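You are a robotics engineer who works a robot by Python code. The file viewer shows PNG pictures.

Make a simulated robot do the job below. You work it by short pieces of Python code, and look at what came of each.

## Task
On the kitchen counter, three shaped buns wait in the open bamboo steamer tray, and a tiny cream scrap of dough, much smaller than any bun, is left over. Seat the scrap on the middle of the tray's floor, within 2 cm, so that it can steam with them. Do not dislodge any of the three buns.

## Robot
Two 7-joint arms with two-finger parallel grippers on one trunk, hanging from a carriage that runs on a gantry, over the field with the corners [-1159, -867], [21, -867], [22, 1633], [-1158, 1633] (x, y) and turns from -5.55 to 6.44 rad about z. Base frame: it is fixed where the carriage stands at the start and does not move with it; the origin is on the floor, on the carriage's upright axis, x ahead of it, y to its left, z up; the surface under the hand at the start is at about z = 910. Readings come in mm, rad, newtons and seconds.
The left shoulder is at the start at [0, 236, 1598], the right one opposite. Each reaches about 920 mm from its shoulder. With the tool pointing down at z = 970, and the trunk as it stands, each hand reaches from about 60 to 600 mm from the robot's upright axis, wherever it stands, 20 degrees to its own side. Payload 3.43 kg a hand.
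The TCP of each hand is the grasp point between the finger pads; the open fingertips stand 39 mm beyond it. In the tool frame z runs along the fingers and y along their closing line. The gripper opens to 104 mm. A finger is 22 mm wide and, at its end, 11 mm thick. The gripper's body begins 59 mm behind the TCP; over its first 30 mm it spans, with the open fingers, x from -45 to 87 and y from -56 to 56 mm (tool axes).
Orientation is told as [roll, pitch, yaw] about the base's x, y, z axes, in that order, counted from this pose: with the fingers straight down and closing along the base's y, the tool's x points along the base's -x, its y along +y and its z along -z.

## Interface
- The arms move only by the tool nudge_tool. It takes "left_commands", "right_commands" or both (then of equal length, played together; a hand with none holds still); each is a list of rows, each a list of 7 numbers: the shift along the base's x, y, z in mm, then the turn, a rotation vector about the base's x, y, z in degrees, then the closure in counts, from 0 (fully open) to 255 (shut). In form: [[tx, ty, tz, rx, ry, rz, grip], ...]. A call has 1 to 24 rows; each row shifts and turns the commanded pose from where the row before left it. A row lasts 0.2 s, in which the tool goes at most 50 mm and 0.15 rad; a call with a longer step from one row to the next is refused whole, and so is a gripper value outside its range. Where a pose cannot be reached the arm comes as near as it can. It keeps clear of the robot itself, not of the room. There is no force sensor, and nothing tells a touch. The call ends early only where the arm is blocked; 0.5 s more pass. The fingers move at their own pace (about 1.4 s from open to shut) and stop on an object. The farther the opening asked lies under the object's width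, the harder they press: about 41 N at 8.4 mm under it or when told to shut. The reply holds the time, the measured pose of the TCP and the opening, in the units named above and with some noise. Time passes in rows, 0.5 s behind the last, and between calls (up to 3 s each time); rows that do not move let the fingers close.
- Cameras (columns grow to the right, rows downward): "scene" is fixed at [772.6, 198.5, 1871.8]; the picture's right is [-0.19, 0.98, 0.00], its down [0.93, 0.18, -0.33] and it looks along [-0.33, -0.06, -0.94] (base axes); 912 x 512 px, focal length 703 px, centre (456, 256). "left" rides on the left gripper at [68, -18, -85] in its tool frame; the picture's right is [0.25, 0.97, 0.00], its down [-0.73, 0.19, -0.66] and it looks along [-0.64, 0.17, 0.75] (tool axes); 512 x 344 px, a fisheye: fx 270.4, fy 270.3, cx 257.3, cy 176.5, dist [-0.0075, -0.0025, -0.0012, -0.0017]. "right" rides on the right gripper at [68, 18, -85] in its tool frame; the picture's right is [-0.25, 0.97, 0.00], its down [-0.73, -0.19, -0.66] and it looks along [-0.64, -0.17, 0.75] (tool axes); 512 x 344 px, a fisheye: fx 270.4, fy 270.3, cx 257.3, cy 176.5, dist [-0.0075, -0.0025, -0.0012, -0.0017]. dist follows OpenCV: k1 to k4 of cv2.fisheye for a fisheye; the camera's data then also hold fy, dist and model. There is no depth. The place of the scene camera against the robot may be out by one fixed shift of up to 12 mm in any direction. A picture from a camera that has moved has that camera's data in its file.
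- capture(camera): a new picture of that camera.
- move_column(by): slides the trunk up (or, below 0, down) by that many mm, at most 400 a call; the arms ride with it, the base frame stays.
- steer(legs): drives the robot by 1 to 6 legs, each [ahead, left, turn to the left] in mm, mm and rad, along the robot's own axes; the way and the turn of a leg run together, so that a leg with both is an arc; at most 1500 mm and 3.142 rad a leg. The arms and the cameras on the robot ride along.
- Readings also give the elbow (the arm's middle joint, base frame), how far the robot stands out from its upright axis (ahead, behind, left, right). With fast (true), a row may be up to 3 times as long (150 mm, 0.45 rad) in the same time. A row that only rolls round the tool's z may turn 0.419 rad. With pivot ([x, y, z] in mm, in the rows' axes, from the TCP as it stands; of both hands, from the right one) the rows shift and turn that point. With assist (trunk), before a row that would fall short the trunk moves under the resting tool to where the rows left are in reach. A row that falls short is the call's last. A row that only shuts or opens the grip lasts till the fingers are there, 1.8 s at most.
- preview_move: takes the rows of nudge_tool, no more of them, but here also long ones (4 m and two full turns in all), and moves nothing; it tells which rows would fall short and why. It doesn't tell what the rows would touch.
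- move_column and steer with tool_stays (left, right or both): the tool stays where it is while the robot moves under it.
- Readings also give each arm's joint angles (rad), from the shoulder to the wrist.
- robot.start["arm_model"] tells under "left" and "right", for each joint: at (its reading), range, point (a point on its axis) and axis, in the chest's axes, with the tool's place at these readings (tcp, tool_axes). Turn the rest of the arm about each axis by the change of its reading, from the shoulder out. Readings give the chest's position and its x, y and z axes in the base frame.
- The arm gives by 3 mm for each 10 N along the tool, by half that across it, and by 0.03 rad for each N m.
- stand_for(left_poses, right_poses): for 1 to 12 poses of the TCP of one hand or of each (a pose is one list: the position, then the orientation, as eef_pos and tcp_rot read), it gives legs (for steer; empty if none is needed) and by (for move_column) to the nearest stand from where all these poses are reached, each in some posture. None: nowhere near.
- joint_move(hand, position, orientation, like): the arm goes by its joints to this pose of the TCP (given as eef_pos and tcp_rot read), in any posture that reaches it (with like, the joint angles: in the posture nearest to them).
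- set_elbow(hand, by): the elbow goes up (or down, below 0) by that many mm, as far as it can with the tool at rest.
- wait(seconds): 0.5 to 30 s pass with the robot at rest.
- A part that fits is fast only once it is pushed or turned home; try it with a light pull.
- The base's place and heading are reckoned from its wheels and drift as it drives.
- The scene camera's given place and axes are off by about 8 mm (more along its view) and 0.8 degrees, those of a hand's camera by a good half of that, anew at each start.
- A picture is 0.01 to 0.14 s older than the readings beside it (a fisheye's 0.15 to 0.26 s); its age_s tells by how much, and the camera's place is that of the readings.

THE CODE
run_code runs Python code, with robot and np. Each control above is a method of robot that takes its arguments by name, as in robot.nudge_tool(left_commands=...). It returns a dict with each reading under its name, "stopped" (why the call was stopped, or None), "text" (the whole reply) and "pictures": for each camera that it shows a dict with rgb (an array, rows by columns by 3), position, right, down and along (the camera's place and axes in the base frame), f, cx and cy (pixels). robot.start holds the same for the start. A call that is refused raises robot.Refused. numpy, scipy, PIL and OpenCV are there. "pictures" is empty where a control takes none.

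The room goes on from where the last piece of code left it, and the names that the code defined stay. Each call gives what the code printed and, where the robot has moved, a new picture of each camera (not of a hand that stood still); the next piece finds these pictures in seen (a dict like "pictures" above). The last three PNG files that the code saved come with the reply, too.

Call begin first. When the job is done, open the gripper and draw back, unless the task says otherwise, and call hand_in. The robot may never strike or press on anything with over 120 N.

Request:
begin()

```text
The code runs in /workdir/runs/start0.
time_s: 0.0
left_eef_pos: [467.0, 450.3, 1208.6]
left_tcp_rot: [0.001, -0.001, 0.001]
left_finger_gap: 103.8
left_joint angles: [0.431, 0.337, 0.068, 1.564, 2.089, 2.587, 1.658]
left_elbow: [136.7, 298.8, 1312.0]
right_eef_pos: [547.2, -45.7, 1295.2]
right_tcp_rot: [-0.001, 0.001, -0.001]
right_finger_gap: 104.1
right_joint angles: [-0.335, 0.658, 0.017, 1.381, 1.866, 2.841, 2.199]
right_elbow: [213.8, -161.7, 1368.0]
trunk travel left (down, up): [-611.0, 29.0]
robot x, y, heading: [-0.8, 1.1, -0.003]
stands out: [611.0, 96.0, 516.0, 326.0]
chest position: [-0.2, 0.3, 1597.1]
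chest axes: [[1.0, 0.0, 0.0], [0.0, 1.0, 0.0], [0.0, 0.0, 1.0]]
at 0 s; pictures: scene, right, left
```

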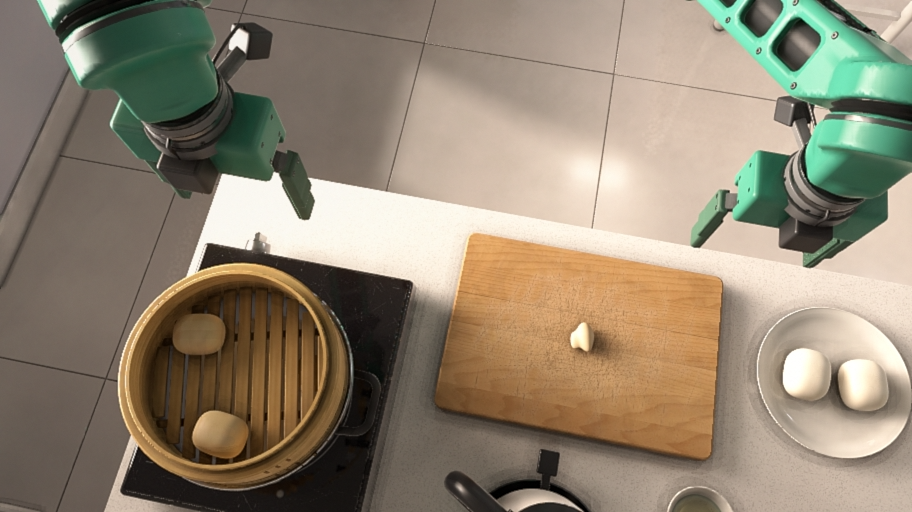

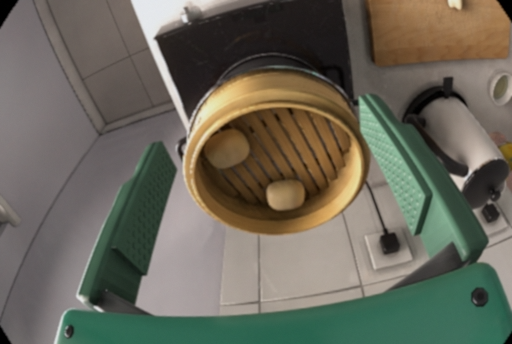

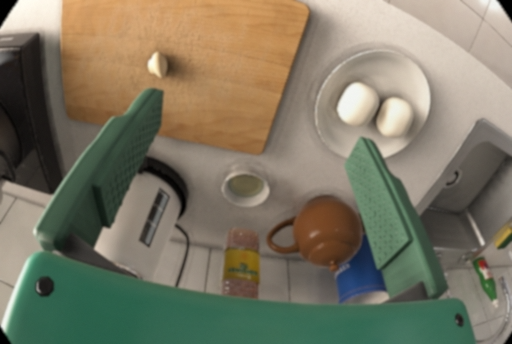

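```python
import numpy as np, cv2
from PIL import Image
print(robot.start.keys())
P=robot.start['pictures']
for k,v in P.items():
    print(k,{a:(b if a!='rgb' else b.shape) for a,b in v.items()})
print(robot.start['arm_model'])
def crop(pic,x0,y0,x1,y1,s,name):
    im=Image.fromarray(pic['rgb']).crop((x0,y0,x1,y1)).resize(((x1-x0)*s,(y1-y0)*s),Image.BICUBIC); im.save(name)
crop(P['scene'],100,230,400,510,3,'a.png')
crop(P['scene'],540,300,620,380,10,'b.png')
crop(P['right'],160,40,400,250,4,'c.png')
```

```text
dict_keys(['stopped', 'text', 'time_s', 'left_eef_pos', 'left_tcp_rot', 'left_finger_gap', 'left_joint angles', 'left_elbow', 'right_eef_pos', 'right_tcp_rot', 'right_finger_gap', 'right_joint angles', 'right_elbow', 'trunk travel left (down, up)', 'robot x, y, heading', 'stands out', 'chest position', 'chest axes', 'pictures', 'arm_model'])
scene {'position': array([ 772.6,  198.5, 1871.8]), 'right': array([-0.192 ,  0.9814,  0.    ]), 'down': array([ 0.9256,  0.1811, -0.3323]), 'along': array([-0.3261, -0.0638, -0.9432]), 'f': 703.4, 'cx': 456.0, 'cy': 256.0, 'age_s': 0.035, 'rgb': (512, 912, 3)}
right {'position': array([ 479.7,  -26.6, 1380.5]), 'right': array([0.2526, 0.9676, 0.0014]), 'down': array([ 0.7299, -0.1916,  0.6562]), 'along': array([ 0.6352, -0.1648, -0.7546]), 'f': 270.4, 'cx': 257.3, 'cy': 176.5, 'fy': 270.3, 'dist': array([-0.0075, -0.0025, -0.0012, -0.0017]), 'model': 'fisheye', 'age_s': 0.219, 'rgb': (344, 512, 3)}
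left {'position': array([ 398.4,  432.5, 1292.5]), 'right': array([-0.2543,  0.9671,  0.0011]), 'down': array([0.7297, 0.1911, 0.6565]), 'along': array([ 0.6347,  0.1677, -0.7544]), 'f': 270.4, 'cx': 257.3, 'cy': 176.5, 'fy': 270.3, 'dist': array([-0.0075, -0.0025, -0.0012, -0.0017]), 'model': 'fisheye', 'age_s': 0.2, 'rgb': (344, 512, 3)}
{'left': {'at': [0.43075, 0.33685, 0.06807, 1.56329, 2.08881, 2.5864, 1.65789], 'range': [[-1.8675, 1.8675], [-1.15192, 2.16421], [-0.45379, 1.65806], [0.03491, 2.56563], [-2.86234, 2.86234], [-2.86234, 2.86234], [-3.00197, 3.00197]], 'point': [[0.0, 235.9, 102.8], [0.0, 235.9, 0.0], [48.6, 258.2, -152.6], [137.8, 299.2, -286.4], [251.9, 351.7, -274.4], [466.5, 450.3, -175.3], [466.5, 450.2, -245.3]], 'axis': [[0.0, 0.0, 1.0], [0.4175, -0.9087, 0.0], [0.4175, -0.9087, 0.0], [0.4175, -0.9087, 0.0], [-0.8379, -0.385, -0.387], [-0.8627, 0.0754, 0.5001], [0.0, 0.0001, 1.0]], 'slides': [False, False, False, False, False, False, False], 'tcp': [466.5, 450.2, -389.8], 'tool_axes': [[-1.0, 0.0001, 0.0], [0.0001, 1.0, -0.0001], [0.0, -0.0001, -1.0]]}, 'right': {'at': [-0.33458, 0.65729, 0.01693, 1.38125, 1.86523, 2.8407, 2.19981], 'range': [[-1.8675, 1.8675], [-1.15192, 2.16421], [-0.45379, 1.65806], [0.03491, 2.56563], [-2.86234, 2.86234], [-2.86234, 2.86234], [-3.00197, 3.00197]], 'point': [[0.0, -235.9, 102.8], [0.0, -235.9, 0.0], [93.3, -203.5, -128.0], [216.4, -160.7, -230.9], [333.6, -119.9, -207.9], [547.6, -45.6, -88.6], [547.6, -45.5, -158.6]], 'axis': [[0.0, 0.0, -1.0], [0.3283, -0.9446, 0.0], [0.3283, -0.9446, 0.0], [0.3283, -0.9446, 0.0], [0.8357, 0.2905, 0.466], [0.7003, 0.5094, -0.5001], [0.0, 0.0001, -1.0]], 'slides': [False, False, False, False, False, False, False], 'tcp': [547.6, -45.5, -303.1], 'tool_axes': [[-1.0, 0.0, 0.0],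 [0.0, 1.0, 0.0001], [0.0, 0.0001, -1.0]]}}
at 0 s; pictures: a.png, b.png, c.png
```

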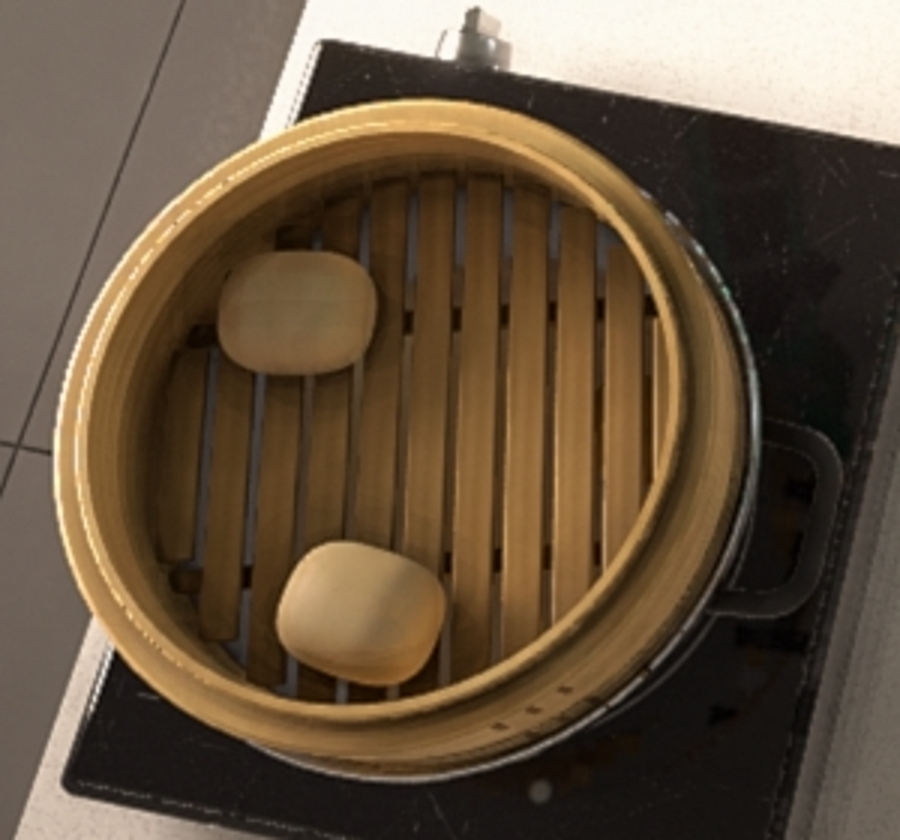

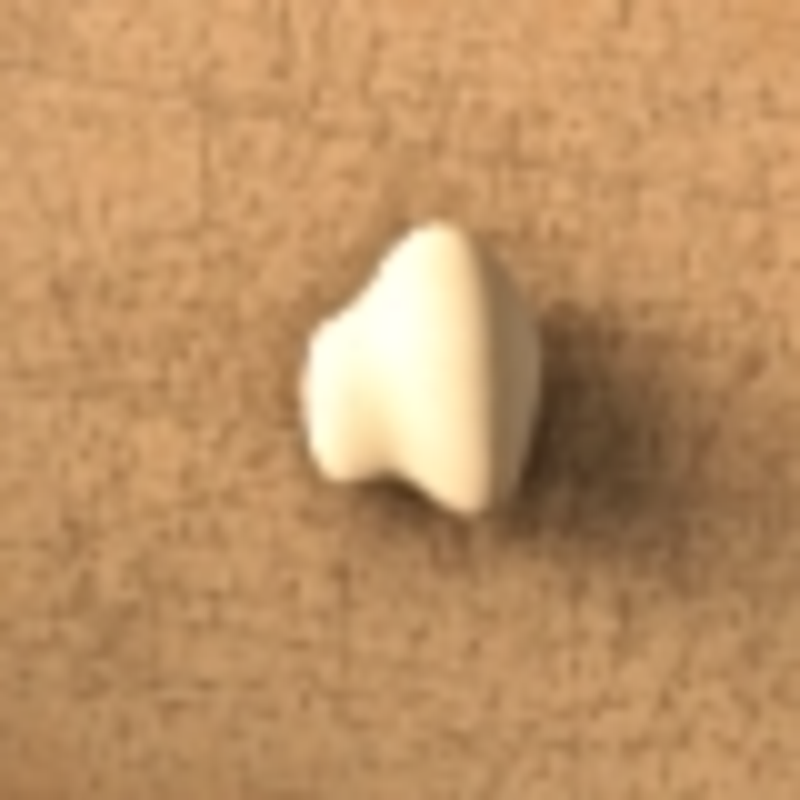

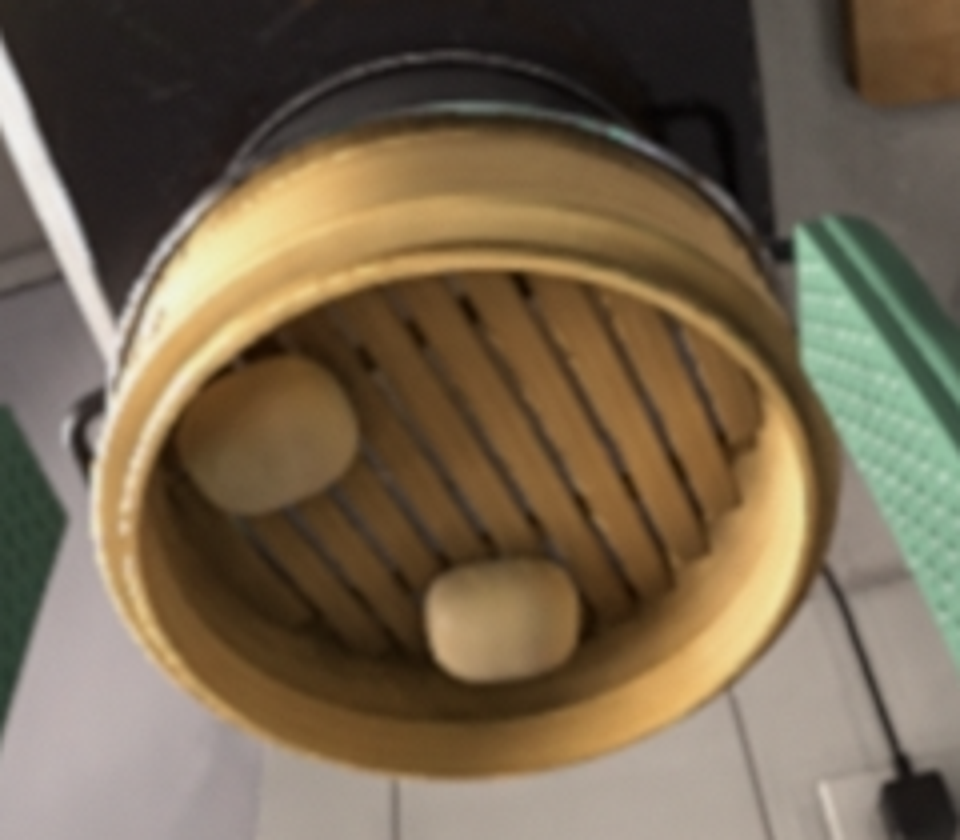

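```python
def ray(pic,u,v):
    if pic.get('model')=='fisheye':
        K=np.array([[pic['f'],0,pic['cx']],[0,pic['fy'],pic['cy']],[0,0,1.]])
        x,y=(u-pic['cx'])/pic['f'],(v-pic['cy'])/pic['fy']
        td=np.hypot(x,y); k=pic['dist']; t=td
        for _ in range(20):
            t=td/(1+k[0]*t**2+k[1]*t**4+k[2]*t**6+k[3]*t**8)
        s=np.sin(t)/max(td,1e-9); d=np.array([x*s,y*s,np.cos(t)])
    else:
        d=np.array([(u-pic['cx'])/pic['f'],(v-pic['cy'])/pic['f'],1.])
    w=d[0]*np.array(pic['right'])+d[1]*np.array(pic['down'])+d[2]*np.array(pic['along'])
    return np.array(pic['position'],float),w/np.linalg.norm(w)
def proj(pic,p):
    q=np.atleast_2d(p)-pic['position']
    x,y,z=q@pic['right'],q@pic['down'],q@pic['along']
    if pic.get('model')=='fisheye':
        r=np.hypot(x,y); t=np.arctan2(r,z); k=pic['dist']
        td=t*(1+k[0]*t**2+k[1]*t**4+k[2]*t**6+k[3]*t**8)
        return np.c_[pic['cx']+pic['f']*td*x/r,pic['cy']+pic['fy']*td*y/r]
    return np.c_[pic['cx']+pic['f']*x/z,pic['cy']+pic['f']*y/z]
def atz(pic,u,v,z):
    o,d=ray(pic,u,v); return o+d*(z-o[2])/d[2]
def tri(obs):
    A=np.zeros((3,3));b=np.zeros(3);R=[]
    for pic,u,v in obs:
        o,d=ray(pic,u,v);M=np.eye(3)-np.outer(d,d);A+=M;b+=M@o;R.append((o,M))
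    p=np.linalg.solve(A,b)
    return p.round(1),[round(np.linalg.norm(M@(p-o)),1) for o,M in R]
S0,R0,L0=P['scene'],P['right'],P['left']
print('scrap',tri([(S0,582.5,337),(L0,157.5,64.5)]))
print('bun1',tri([(S0,199,334),(R0,227,148)]))
print('bun2',tri([(S0,220,434),(R0,285.5,195)]))
print('board c',tri([(S0,711,459),(L0,262,154)]),tri([(S0,723,279),(L0,309,6)]),tri([(S0,435,405),(L0,66,117),(R0,374,64)]))
print('plate buns',tri([(S0,806,374),(L0,358,104)]),tri([(S0,863,384),(L0,395,117)]))
```

```text
scrap (array([531.6, 325.5, 940.1]), [np.float64(0.3), np.float64(0.3)])
bun1 (array([ 653.4, -111.7, 1110.9]), [np.float64(2.0), np.float64(2.0)])
bun2 (array([ 751.9,  -57.3, 1110.1]), [np.float64(1.6), np.float64(1.6)])
board c (array([655.6, 509.9, 927.6]), [np.float64(1.4), np.float64(1.4)]) (array([408.9, 505.7, 932.2]), [np.float64(2.7), np.float64(2.7)]) (array([655.8, 146.1, 926.8]), [np.float64(1.6), np.float64(1.1), np.float64(0.8)])
plate buns (array([521.8, 626. , 930.2]), [np.float64(1.1), np.float64(1.1)]) (array([520.9, 700.9, 929.6]), [np.float64(1.6), np.float64(1.6)])
at 0 s; pictures: none, as the robot has not moved
```

```python
from scipy.optimize import least_squares
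# inner top rim points picked in enlarged crops
sc=[(430,133),(300,163),(200,228),(125,320),(90,450),(105,560),(170,650),(260,695),(360,703),(480,680),(580,605),(650,480),(667,370),(640,270),(580,195),(510,148)]
sc=[(100+x/3,230+y/3) for x,y in sc]
rc=[(480,270),(350,297),(240,352),(160,440),(138,530),(803,480),(770,385),(690,325),(590,283)]
rc=[(160+x/4,40+y/4) for x,y in rc]
def res(p):
    r=[]
    for pic,pts in((S0,sc),(R0,rc)):
        for u,v in pts:
            q=atz(pic,u,v,p[2]); r.append(np.hypot(q[0]-p[0],q[1]-p[1])-p[3])
    return r
f=least_squares(res,[680,-30,1160,110]);print(f.x,np.round(f.fun,1))
r=robot.preview_move(right_commands=[[80,0,0,0,0,0,0],[60,0,0,0,0,0,0],[0,0,-150,0,0,0,0]]);print(r['text'])
print(robot.stand_for(left_poses=[[690,-35,1135,0,0,0],[690,-35,1250,0,0,0]]))
print(robot.stand_for(right_poses=[[690,-35,1135,0,0,0],[690,-35,1250,0,0,0]]))
```

```text
[ 687.8743257   -55.55760477 1157.79447526   97.57260487] [ 1.5 -1.7 -2.2 -0.4  0.6  2.5  2.2  0.2 -1.9  0.1 -0.7 -2.1 -0.7 -0.1
  0.1  2.1  0.9 -0.4 -0.2 -0.2 -2.1 -0.9  2.2  0.3  0.7]
right hand would fall short: row 2, 3 (row 2: the arm is stretched; short by 13.0 mm and 0.0 rad; no clear posture reaches the last pose from here; with assist the robot looks for a place from which the rows are in reach)
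{'stopped': None, 'text': 'legs: [[0.0, 0.0, -1.047]]\nby: 0.0', 'legs': [[0.0, 0.0, -1.047]], 'by': 0.0, 'pictures': {}}
{'stopped': None, 'text': 'legs: [[18.1, 75.1, 0.0], [0.0, 0.0, 0.524]]\nby: -200.0', 'legs': [[18.1, 75.1, 0.0], [0.0, 0.0, 0.524]], 'by': -200.0, 'pictures': {}}
at 0 s; pictures: scene
```

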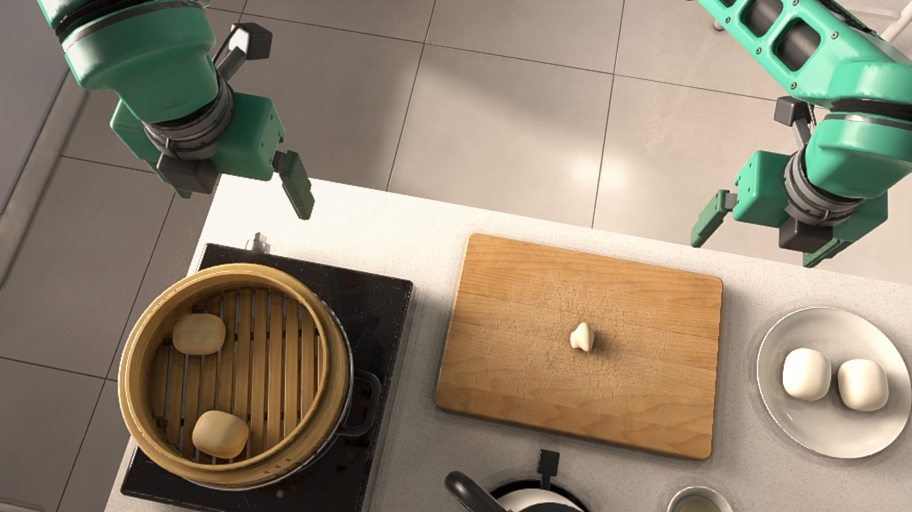

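```python
print(robot.stand_for(right_poses=[[532,325,960,0,0,0],[532,325,1250,0,0,0],[690,-55,1130,0,0,0],[690,-55,1260,0,0,0]])['text'])
n=5
Lr=[[10/n,-100/n,-90/n,0,0,0,0]]*n
Rr=[[75/n,-10/n,0,0,0,0,0]]*n
print(robot.preview_move(left_commands=Lr,right_commands=Rr)['text'])
r=robot.nudge_tool(left_commands=Lr,right_commands=Rr);print(r['text'])
```

```text
legs: [[18.2, 150.1, 0.0], [0.0, 0.0, 0.524]]
by: -200.0
every row is in reach
time_s: 1.6
left_eef_pos: [475.5, 350.7, 1116.5]
left_tcp_rot: [0.002, 0.001, 0.001]
left_finger_gap: 103.8
left_joint angles: [0.236, 0.267, -0.047, 1.553, 2.354, 2.215, 2.119]
left_elbow: [109.6, 262.0, 1291.6]
right_eef_pos: [623.0, -55.9, 1294.8]
right_tcp_rot: [-0.001, 0.003, -0.001]
right_finger_gap: 104.1
right_joint angles: [-0.279, 0.972, -0.127, 1.045, 2.215, 2.424, 2.494]
right_elbow: [269.2, -157.3, 1426.8]
left joints allow a turn about the tool's z of: [5.061, -0.873]
right joints allow a turn about the tool's z of: [0.349, -5.585]
trunk travel left (down, up): [-611.0, 29.0]
robot x, y, heading: [-0.8, 1.1, -0.003]
stands out: [686.0, 94.0, 417.0, 324.0]
chest position: [-0.3, 0.4, 1597.1]
chest axes: [[1.0, 0.0, -0.0001], [0.0, 1.0, 0.0001], [0.0001, -0.0001, 1.0]]
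at 2 s; pictures: scene, right, left
```

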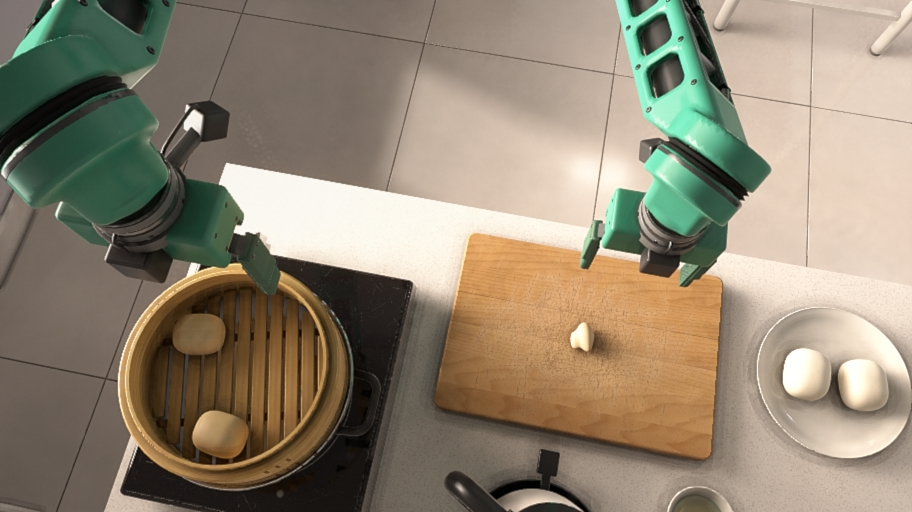

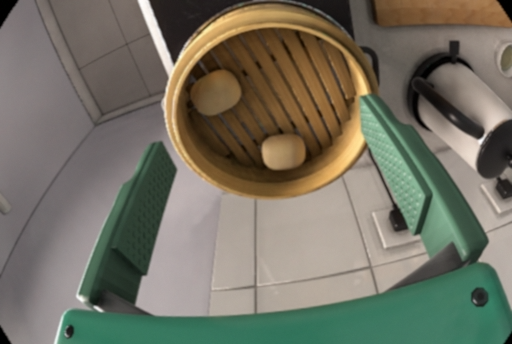

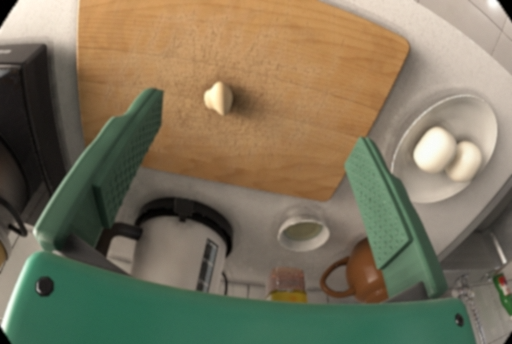

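```python
S1,R1,L1=seen['scene'],seen['right'],seen['left']
crop(R1,150,0,390,210,4,'a.png')
crop(L1,180,60,260,140,10,'b.png')
print(tri([(S0,582.5,337),(L0,157.5,64.5),(L1,219,98)]))
print('bun1',tri([(S0,199,334),(R0,227,148),(R1,216,92)]))
print('bun2',tri([(S0,220,434),(R0,285.5,195),(R1,284,152)]))
print([proj(p,[656,1,1110]) for p in (S0,R0,R1)])
```

```text
(array([531.8, 325.3, 940.6]), [np.float64(0.2), np.float64(0.5), np.float64(0.5)])
bun1 (array([ 653.3, -111.1, 1110.9]), [np.float64(2.5), np.float64(1.5), np.float64(1.0)])
bun2 (array([ 751.7,  -56.8, 1110. ]), [np.float64(2.1), np.float64(1.1), np.float64(1.1)])
[array([[299.21673049, 356.0969148 ]]), array([[317.16313119, 130.80553806]]), array([[318.41123053,  70.56714423]])]
at 2 s; pictures: a.png, b.png
```

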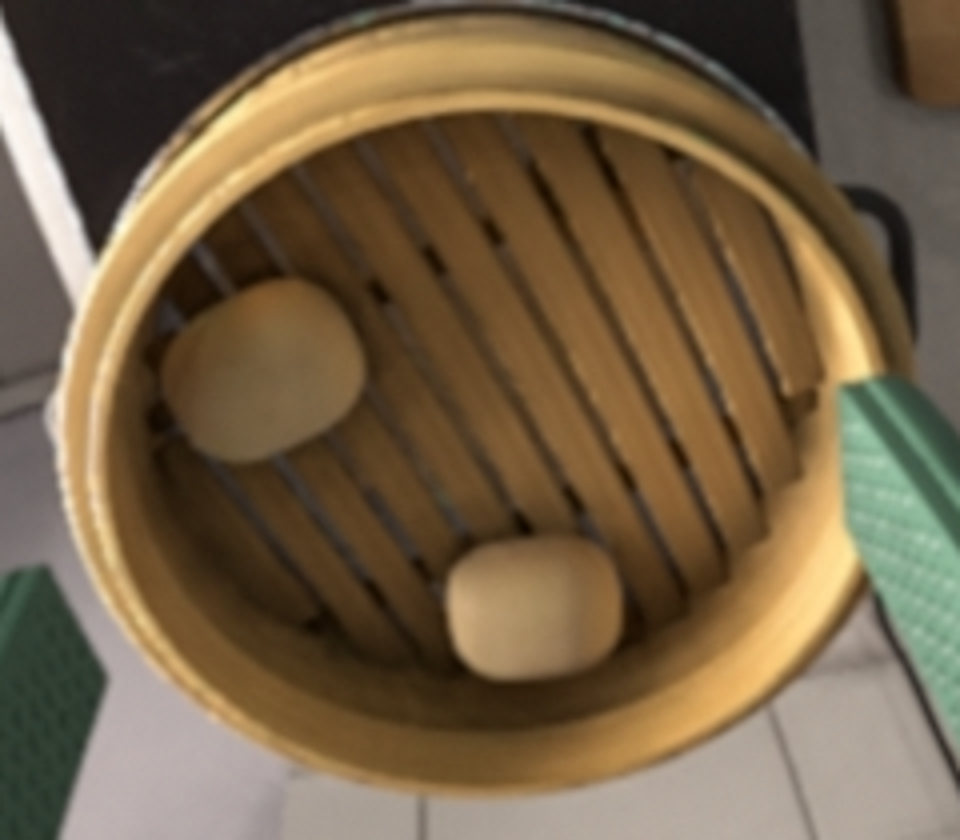

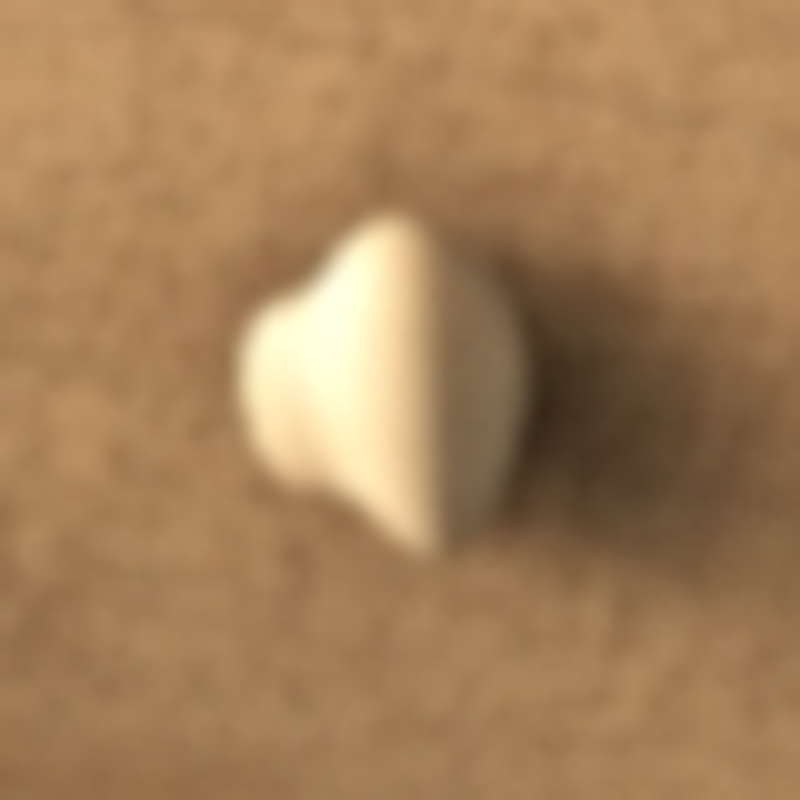

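```python
crop(S1,400,200,912,512,2,'a.png')
crop(L0,0,0,512,344,2,'b.png')
crop(S0,90,160,470,512,3,'c.png')
```

```text
at 2 s; pictures: a.png, b.png, c.png
```

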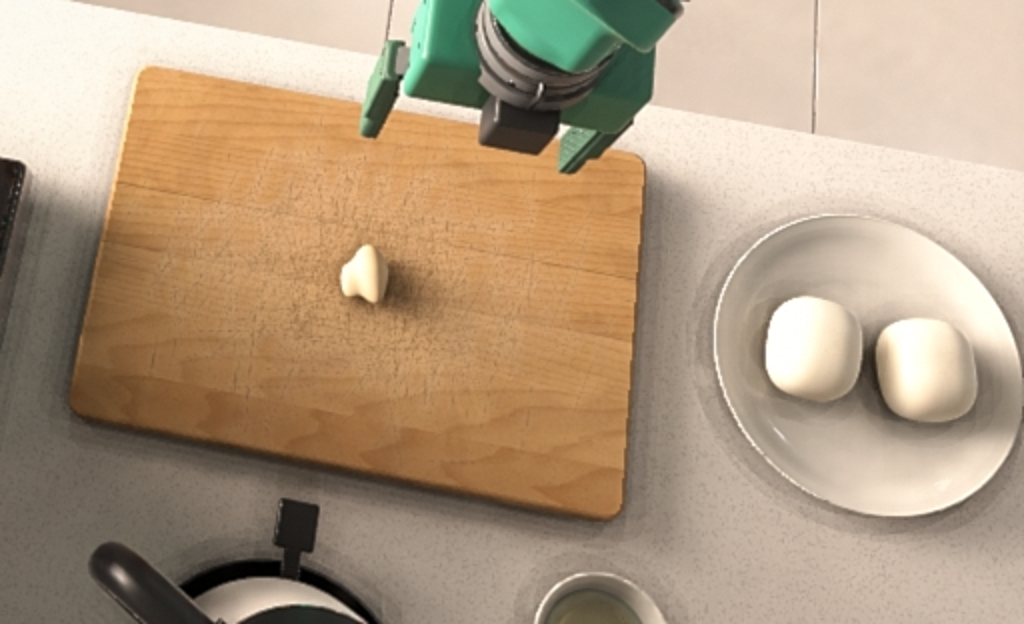

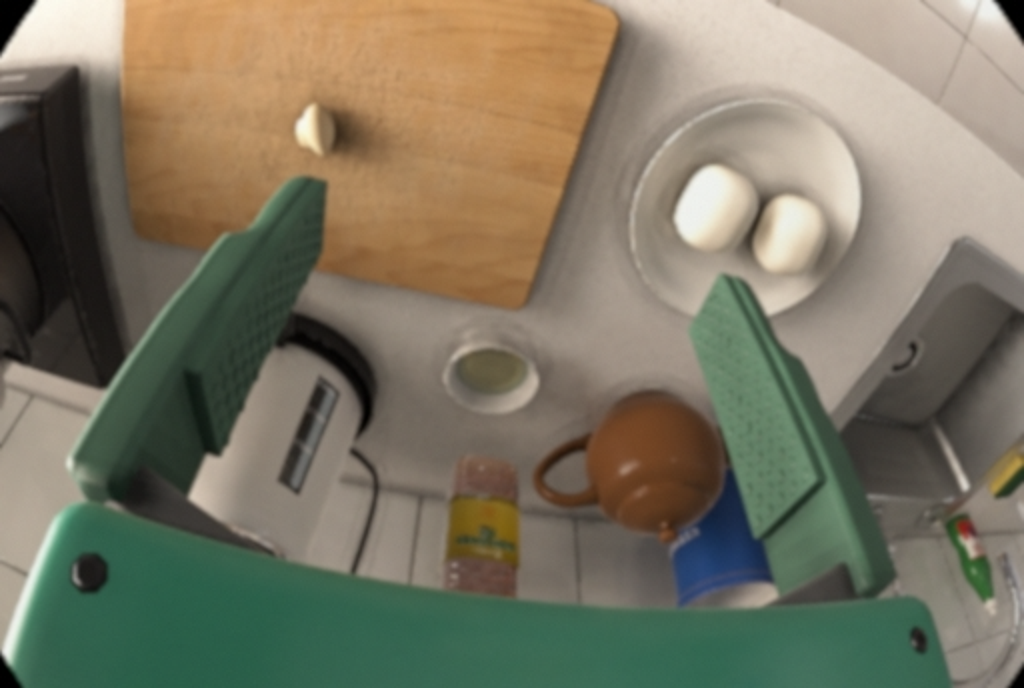

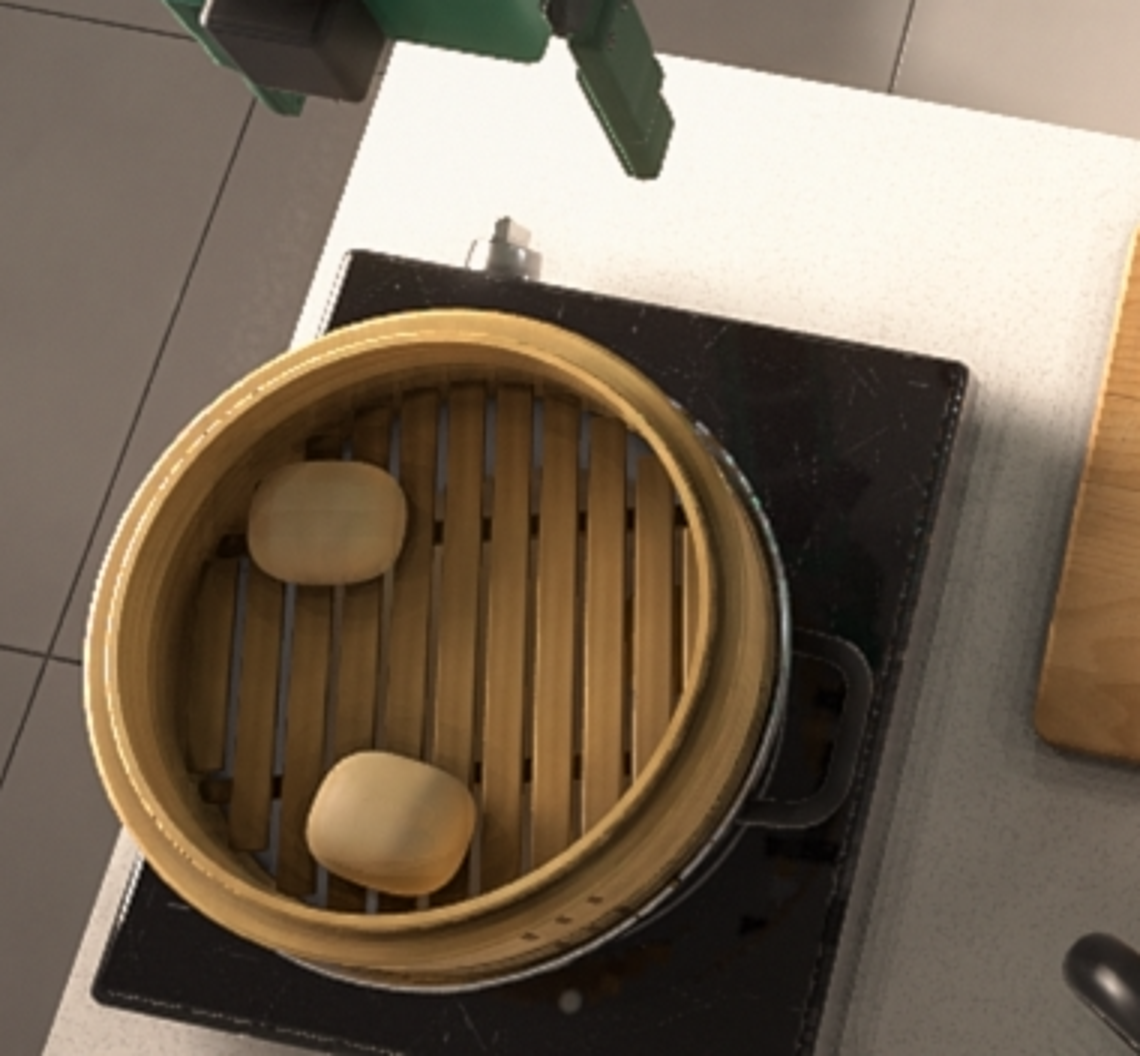

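```python
n=5
Lr=[[0,-22/n,-110/n,0,0,0,0]]*n
r=robot.nudge_tool(left_commands=Lr);print(r['text'])
robot.wait(seconds=0.5)
L2=robot.capture(camera='left')['pictures']['left']
u,v=proj(L2,[531.8,325.3,940.6])[0].astype(int)
crop(L2,u-50,v-50,u+50,v+50,8,'a.png')
```

```text
time_s: 3.0
left_eef_pos: [475.1, 327.6, 1007.1]
left_tcp_rot: [0.001, -0.001, 0.001]
left_finger_gap: 103.8
left_joint angles: [0.19, 0.312, -0.152, 1.328, 2.58, 1.796, 2.391]
left_elbow: [109.6, 256.1, 1294.7]
right_eef_pos: [623.1, -55.6, 1295.1]
right_tcp_rot: [-0.001, 0.001, -0.001]
right_finger_gap: 104.1
right_joint angles: [-0.281, 0.972, -0.127, 1.047, 2.215, 2.423, 2.496]
right_elbow: [267.7, -157.9, 1423.8]
left joints allow a turn about the tool's z of: [5.411, -0.524]
trunk travel left (down, up): [-611.0, 29.0]
robot x, y, heading: [-0.8, 1.1, -0.003]
stands out: [685.0, 94.0, 394.0, 324.0]
chest position: [-0.2, 0.4, 1597.1]
chest axes: [[1.0, 0.0, 0.0], [0.0, 1.0, 0.0001], [0.0, -0.0001, 1.0]]
at 4 s; pictures: scene, left, a.png
```

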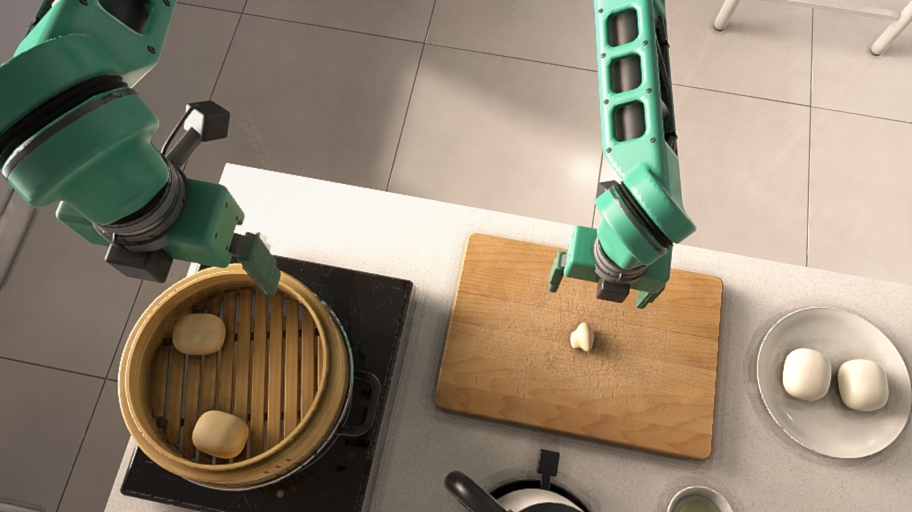

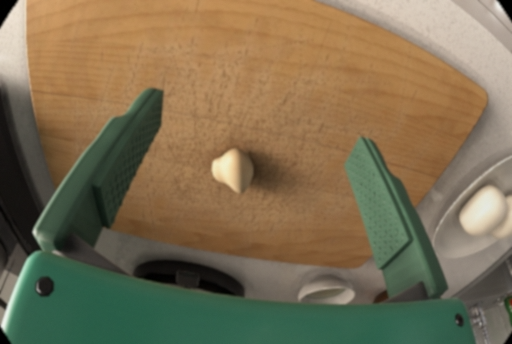

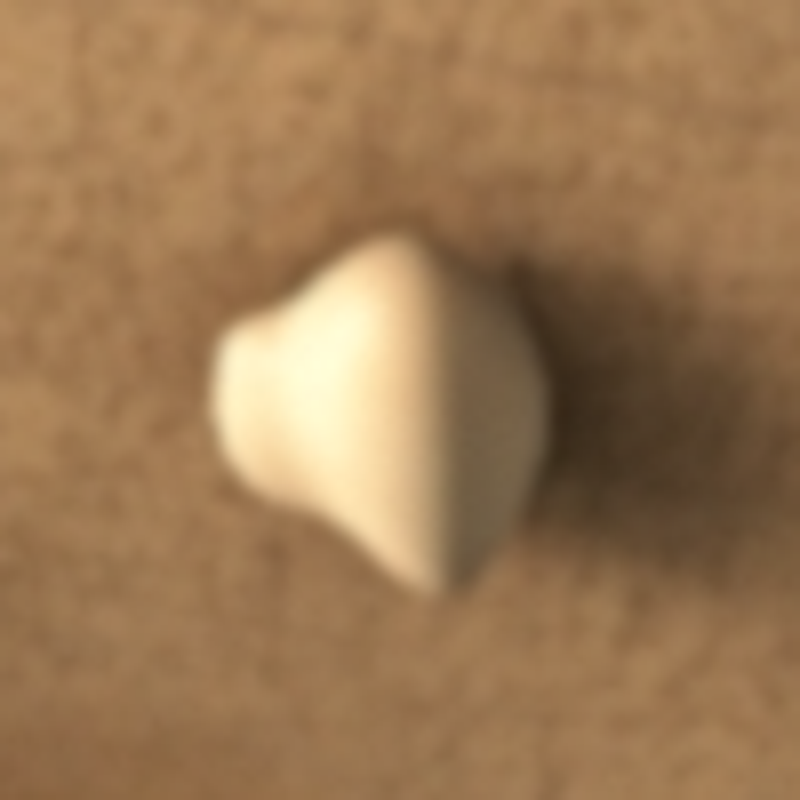

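```python
n=8
Lr=[[-30/4,0,160/4,0,0,0,0]]*4+[[-60/4,60/4,120/4,0,0,0,0]]*4
Rr=[[-90/n,0,0,0,0,0,0]]*n
print(robot.preview_move(left_commands=Lr,right_commands=Rr)['text'])
r=robot.nudge_tool(left_commands=Lr,right_commands=Rr);print(r['text'])
print(robot.stand_for(right_poses=[[532,325,960,0,0,0.31],[532,325,1250,0,0,0.31],[690,-55,1130,0,0,0.5],[690,-55,1260,0,0,0.5]])['text'])
```

```text
every row is in reach
time_s: 5.9
left_eef_pos: [385.3, 388.1, 1287.0]
left_tcp_rot: [-0.001, 0.001, 0.001]
left_finger_gap: 103.8
left_joint angles: [0.375, -0.45, 1.176, 1.337, 1.829, 2.88, 1.452]
left_elbow: [59.5, 261.0, 1358.3]
right_eef_pos: [535.0, -54.7, 1295.6]
right_tcp_rot: [-0.001, -0.001, -0.001]
right_finger_gap: 104.1
right_joint angles: [-0.328, 0.485, 0.278, 1.304, 1.827, 2.88, 2.155]
right_elbow: [203.9, -165.7, 1362.4]
left joints allow a turn about the tool's z of: [4.712, -1.396]
right joints allow a turn about the tool's z of: [0.698, -5.76]
trunk travel left (down, up): [-611.0, 29.0]
robot x, y, heading: [-0.8, 1.1, -0.003]
stands out: [597.0, 153.0, 454.0, 326.0]
chest position: [-0.1, 0.2, 1597.1]
chest axes: [[1.0, -0.0001, 0.0001], [0.0001, 1.0, -0.0001], [-0.0001, 0.0001, 1.0]]
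legs: [[18.2, 150.1, 0.0], [0.0, 0.0, 0.524]]
by: -200.0
at 6 s; pictures: scene, right, left
```

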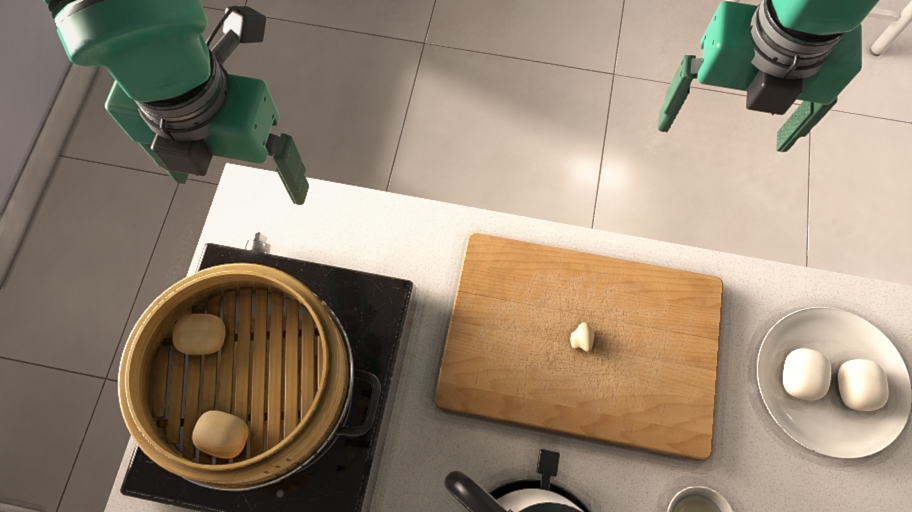

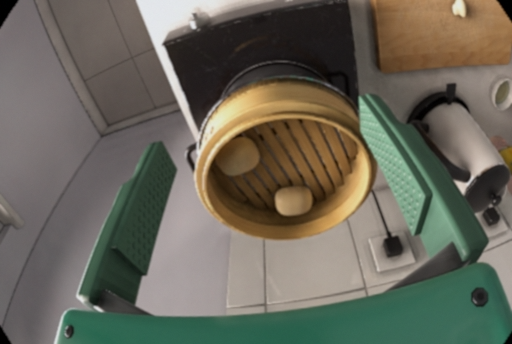

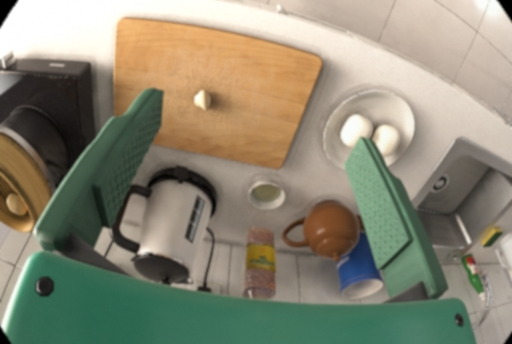

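```python
r=robot.steer(legs=[[15,140,0],[0,0,0.524]]);print(r['text'])
```

```text
time_s: 8.8
left_eef_pos: [155.2, 673.0, 1286.9]
left_tcp_rot: [0.002, 0.0, 0.525]
left_finger_gap: 103.8
left_joint angles: [0.375, -0.447, 1.175, 1.337, 1.829, 2.88, 1.454]
left_elbow: [-62.1, 402.7, 1357.2]
right_eef_pos: [504.5, 363.5, 1294.7]
right_tcp_rot: [-0.001, 0.001, 0.526]
right_finger_gap: 104.1
right_joint angles: [-0.326, 0.483, 0.281, 1.3, 1.827, 2.88, 2.154]
right_elbow: [272.9, 102.1, 1364.6]
trunk travel left (down, up): [-611.0, 29.0]
robot x, y, heading: [13.5, 141.3, 0.521]
stands out: [596.0, 153.0, 454.0, 326.0]
chest position: [15.5, 144.9, 1597.7]
chest axes: [[0.8651, 0.5016, 0.0], [-0.5016, 0.8651, -0.0001], [0.0, 0.0001, 1.0]]
at 9 s; pictures: scene, right, left
```

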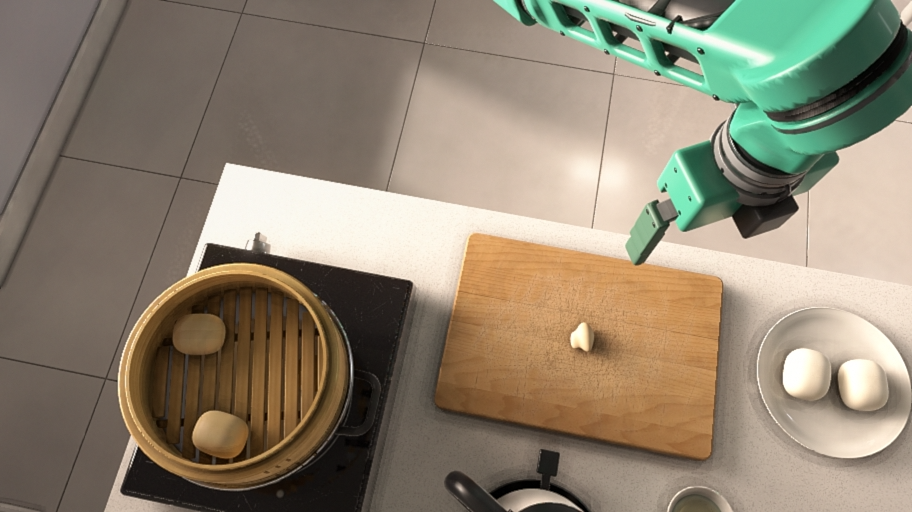

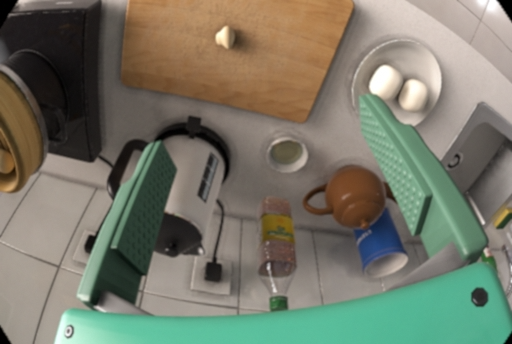

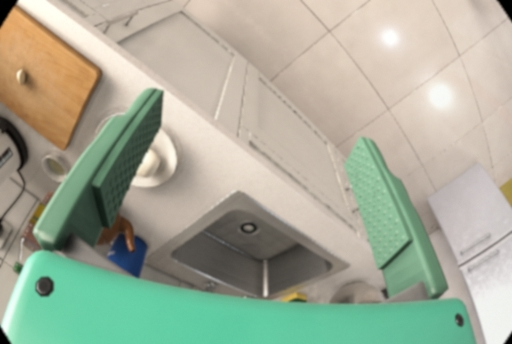

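```python
from scipy.spatial.transform import Rotation as Rot
last=r
def pose(rr=None):
    rr=rr or last
    return np.array(rr['right_eef_pos'],float),np.array(rr['right_tcp_rot'],float)
def rows_to(p0,e0,p1,e1,grip,step=30,astep=6,n=None):
    d=np.array(p1,float)-p0
    rv=np.degrees((Rot.from_euler('xyz',e1)*Rot.from_euler('xyz',e0).inv()).as_rotvec())
    n=n or max(1,int(np.ceil(max(np.linalg.norm(d)/step,np.linalg.norm(rv)/astep))))
    return [list(map(float,np.r_[d/n,rv/n]))+[grip] for _ in range(n)]
p,e=pose()
way=[([532,325,1100],[0,0,0.31]),([532,325,965],[0,0,0.31]),([532,325,1245],[0,0,0.31]),([560,130,1245],[0,0,0.4]),([688,-56,1245],[0,0,0.5]),([688,-56,1125],[0,0,0.5])]
rows=[]
for q,f_ in way:
    rows+=rows_to(p,e,q,f_,0,n=3);p,e=np.array(q,float),np.array(f_)
print(robot.preview_move(right_commands=rows)['text'])
am=robot.start['arm_model']['right']
def fk(qs):
    Rm=np.eye(3);t=np.zeros(3);pts=[]
    for q,q0,pt,ax in zip(qs,am['at'],am['point'],am['axis']):
        pt=np.array(pt);ax=np.array(ax);ax=ax/np.linalg.norm(ax)
        pts.append(Rm@pt+t)
        Rj=Rot.from_rotvec(ax*(q-q0)).as_matrix()
        t=t+Rm@(pt-Rj@pt);Rm=Rm@Rj
    return Rm@np.array(am['tcp'])+t,Rm,pts
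C=np.array(last['chest axes']).T;c0=np.array(last['chest position'])
print(C@fk(last['right_joint angles'])[0]+c0)
```

```text
right hand would fall short: row 4, 5, 6, 7 (row 4: joint 7 at its end (1 is at the shoulder); short by 4.0 mm and 0.0 rad; another posture of the arm reaches the last pose; with assist the robot looks for a place from which the rows are in reach)
[ 505.1796333   364.46462106 1294.50607103]
at 9 s; pictures: scene
```

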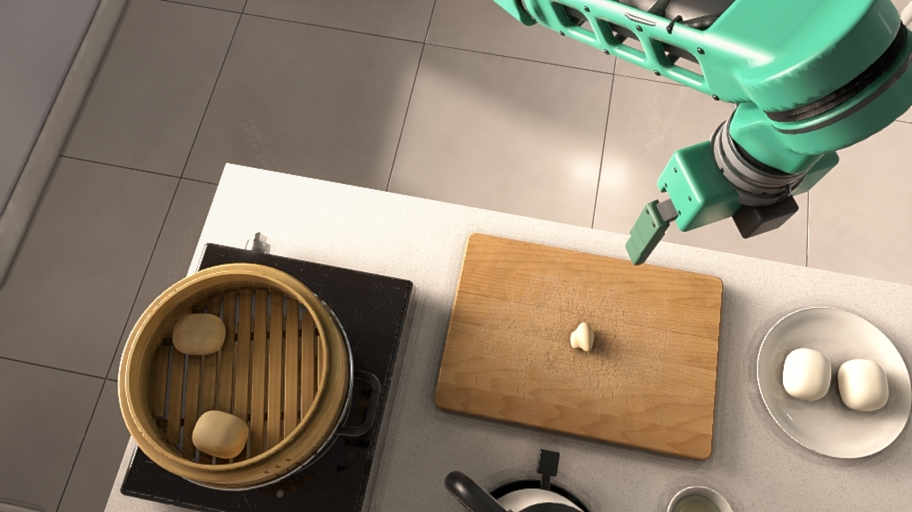

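```python
rng_=np.array(am['range']);T0=np.array(am['tool_axes']).T
Rd=np.diag([-1,1,-1.])
def ik(p,e,c0,C,q0):
    Rt=C.T@Rot.from_euler('xyz',e).as_matrix()@Rd; pt=C.T@(np.array(p)-c0)
    def f(q):
        t,Rm,_=fk(q)
        m=np.minimum(q-rng_[:,0],rng_[:,1]-q)
        return np.r_[t-pt,300*Rot.from_matrix(Rm@T0@Rt.T).as_rotvec(),0.05*(q-q0),2*np.maximum(0,0.4-m)]
    s=least_squares(f,np.clip(q0,rng_[:,0]+1e-3,rng_[:,1]-1e-3),bounds=(rng_[:,0],rng_[:,1]))
    return s.x,np.linalg.norm(s.fun[:6]),np.minimum(s.x-rng_[:,0],rng_[:,1]-s.x).min()
qn=np.array(last['right_joint angles'])
for nm,qs in (('same',qn),('flip',np.array([-0.3,0.4,0.2,1.3,1.0,-2.6,-1.5])),('flip2',np.array([-0.3,0.4,0.2,1.3,0.,-1.5,-0.9]))):
  for dz in (0,-80,-160):
    print(nm,dz);q=qs
    for p_,e_ in way:
        q,er,m=ik(p_,e_,c0+[0,0,dz],C,q);print('  ',p_,q.round(2),round(er,1),round(m,2))
```

```text
same 0
   [532, 325, 1100] [-0.24  0.48 -0.06  1.23  2.47  2.03  2.92] 0.0 0.08
   [532, 325, 965] [-0.2   0.64 -0.23  0.88  2.74  1.55  3.  ] 36.6 0.0
   [532, 325, 1245] [-0.24  0.24  0.63  1.05  2.17  2.48  2.63] 0.0 0.37
   [560, 130, 1245] [ 0.11 -0.31  1.19  1.03  2.19  2.46  2.2 ] 0.0 0.4
   [688, -56, 1245] [0.52 0.12 1.   0.71 2.29 2.31 1.8 ] 0.0 0.55
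   [688, -56, 1125] [0.52 0.25 0.49 0.91 2.46 2.03 1.97] 0.0 0.4
same -80
   [532, 325, 1100] [-0.24  0.5  -0.06  1.41  2.27  2.35  2.72] 0.0 0.28
   [532, 325, 965] [-0.24  0.58 -0.23  1.15  2.57  1.83  3.  ] 6.2 0.0
   [532, 325, 1245] [-0.24  0.13  1.26  0.53  2.17  2.48  2.63] 0.0 0.38
   [560, 130, 1245] [ 0.11 -0.33  1.48  0.87  1.99  2.7   2.01] 0.0 0.16
   [688, -56, 1245] [0.52 0.13 1.27 0.52 2.18 2.48 1.68] 0.0 0.39
   [688, -56, 1125] [0.52 0.09 1.03 0.6  2.41 2.13 1.91] 0.0 0.46
same -160
   [532, 325, 1100] [-0.24  0.2   0.79  0.94  2.17  2.48  2.63] 0.0 0.37
   [532, 325, 965] [-0.24  0.48 -0.06  1.3   2.41  2.13  2.87] 0.0 0.13
   [532, 325, 1245] [-0.24  0.24  1.42  0.35  2.    2.7   2.45] 0.0 0.17
   [560, 130, 1245] [ 0.11 -0.26  1.66  0.71  1.84  2.86  1.86] 19.1 0.0
   [688, -56, 1245] [0.52 0.25 1.41 0.35 2.   2.69 1.5 ] 0.0 0.17
   [688, -56, 1125] [0.52 0.1  1.19 0.56 2.26 2.36 1.76] 0.0 0.47
flip 0
   [532, 325, 1100] [-0.24  0.38  0.15  1.1   0.66 -2.    1.12] 0.0 0.61
   [532, 325, 965] [-0.24  0.64 -0.05  0.6   0.4  -1.41  0.86] 0.0 0.4
   [532, 325, 1245] [-0.24  0.17  0.83  0.88  0.91 -2.4   1.37] 0.0 0.47
   [560, 130, 1245] [ 0.11 -0.31  1.19  1.03  0.96 -2.46  0.97] 0.0 0.4
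   [688, -56, 1245] [ 0.52  0.15  0.88  0.83  0.89 -2.37  0.39] 0.0 0.49
   [688, -56, 1125] [ 0.52  0.19  0.64  0.79  0.65 -1.98  0.16] 0.0 0.75
flip -80
   [532, 325, 1100] [-0.24  0.3   0.38  1.13  0.83 -2.28  1.29] 0.0 0.58
   [532, 325, 965] [-0.24  0.41  0.15  0.92  0.55 -1.78  1.01] 0.0 0.61
   [532, 325, 1245] [-0.24  0.13  1.27  0.52  0.97 -2.48  1.43] 0.0 0.38
   [560, 130, 1245] [ 0.11 -0.33  1.48  0.87  1.15 -2.7   1.17] 0.0 0.16
   [688, -56, 1245] [ 0.52  0.13  1.27  0.52  0.97 -2.48  0.47] 0.0 0.39
   [688, -56, 1125] [ 0.52  0.09  1.03  0.6   0.74 -2.13  0.24] 0.0 0.56
flip -160
   [532, 325, 1100] [-0.24  0.18  0.83  0.9   0.96 -2.46  1.41] 0.0 0.4
   [532, 325, 965] [-0.24  0.21  0.57  0.86  0.67 -2.01  1.12] 0.0 0.82
   [532, 325, 1245] [-0.24  0.24  1.42  0.35  1.15 -2.7   1.6 ] 0.0 0.17
   [560, 130, 1245] [ 0.11 -0.26  1.66  0.71  1.3  -2.86  1.31] 19.1 0.0
   [688, -56, 1245] [ 0.52  0.25  1.41  0.35  1.14 -2.69  0.65] 0.0 0.17
   [688, -56, 1125] [ 0.52  0.1   1.19  0.56  0.88 -2.36  0.39] 0.0 0.47
flip2 0
   [532, 325, 1100] [-0.24  0.31  0.32  0.98  0.65 -1.97  1.11] 0.0 0.78
   [532, 325, 965] [-0.24  0.63 -0.01  0.57  0.4  -1.4   0.86] 0.0 0.44
   [532, 325, 1245] [-0.24  0.15  0.88  0.84  0.89 -2.37  1.35] 0.0 0.49
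   [560, 130, 1245] [ 0.11 -0.31  1.19  1.03  0.96 -2.46  0.97] 0.0 0.4
   [688, -56, 1245] [ 0.52  0.15  0.88  0.83  0.89 -2.37  0.39] 0.0 0.49
   [688, -56, 1125] [ 0.52  0.19  0.64  0.79  0.65 -1.98  0.16] 0.0 0.75
flip2 -80
   [532, 325, 1100] [-0.24  0.19  0.67  0.91  0.77 -2.19  1.23] 0.0 0.67
   [532, 325, 965] [-0.24  0.32  0.38  0.74  0.53 -1.73  0.99] 0.0 0.7
   [532, 325, 1245] [-0.24  0.13  1.27  0.52  0.97 -2.48  1.43] 0.0 0.38
   [560, 130, 1245] [ 0.11 -0.33  1.48  0.87  1.15 -2.7   1.17] 0.0 0.16
   [688, -56, 1245] [ 0.52  0.13  1.27  0.52  0.97 -2.48  0.47] 0.0 0.39
   [688, -56, 1125] [ 0.52  0.09  1.03  0.6   0.74 -2.13  0.24] 0.0 0.56
flip2 -160
   [532, 325, 1100] [-0.24  0.1   1.09  0.65  0.86 -2.33  1.32] 0.0 0.53
   [532, 325, 965] [-0.24  0.14  0.8   0.63  0.62 -1.92  1.08] 0.0 0.6
   [532, 325, 1245] [-0.24  0.24  1.42  0.35  1.14 -2.7   1.6 ] 0.0 0.17
   [560, 130, 1245] [ 0.11 -0.26  1.66  0.71  1.3  -2.86  1.31] 19.1 0.0
   [688, -56, 1245] [ 0.52  0.25  1.41  0.35  1.14 -2.69  0.65] 0.0 0.17
   [688, -56, 1125] [ 0.52  0.1   1.19  0.56  0.88 -2.36  0.39] 0.0 0.47
at 9 s; pictures: none, as the robot has not moved
```

```python
def go(q,f_,grip,step=30,astep=6,check=True,extra=0):
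    global last,cmd
    p,e=cmd
    rows=rows_to(p,e,q,f_,grip,step,astep)+[[0,0,0,0,0,0,grip]]*extra
    for i in range(0,len(rows),24):
        if check:
            t=robot.preview_move(right_commands=rows[i:i+24])['text']
            if 'every row' not in t: print('NOT RUN',t);return False
        last=robot.nudge_tool(right_commands=rows[i:i+24])
        if last['stopped']: print('STOPPED',last['stopped']);cmd=pose();return False
    cmd=(np.array(q,float),np.array(f_,float))
    print(last['right_eef_pos'],last['right_tcp_rot'],last['right_finger_gap'],last['right_joint angles'])
    return True
def snap():
    global last
    last=robot.wait(seconds=0.5)
    pic=robot.capture(camera='right')['pictures']['right'];pic['tcp']=pose();return pic
cmd=pose()
V=[]
ok=go([570,130,1260],[0,0,0.5],0) and go([610,-95,1240],[0,0,0.5],0)
if ok:
    V.append(snap())
    if go([688,-56,1240],[0,0,0.5],0): V.append(snap())
for i,v in enumerate(V): crop(v,100,0,420,260,3,f'v{i}.png')
```

```text
[570.5, 131.5, 1258.4] [0.007, -0.003, 0.5] 104.1 [0.115, -0.068, 0.726, 1.332, 2.054, 2.637, 1.958]
[610.6, -92.1, 1239.1] [0.007, -0.003, 0.5] 104.1 [0.597, -0.075, 0.716, 1.3, 2.14, 2.532, 1.562]
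[688.0, -51.2, 1240.0] [0.009, 0.003, 0.501] 104.1 [0.513, 0.265, 0.539, 1.066, 2.241, 2.393, 1.749]
at 15 s; pictures: scene, right, v0.png, v1.png
```

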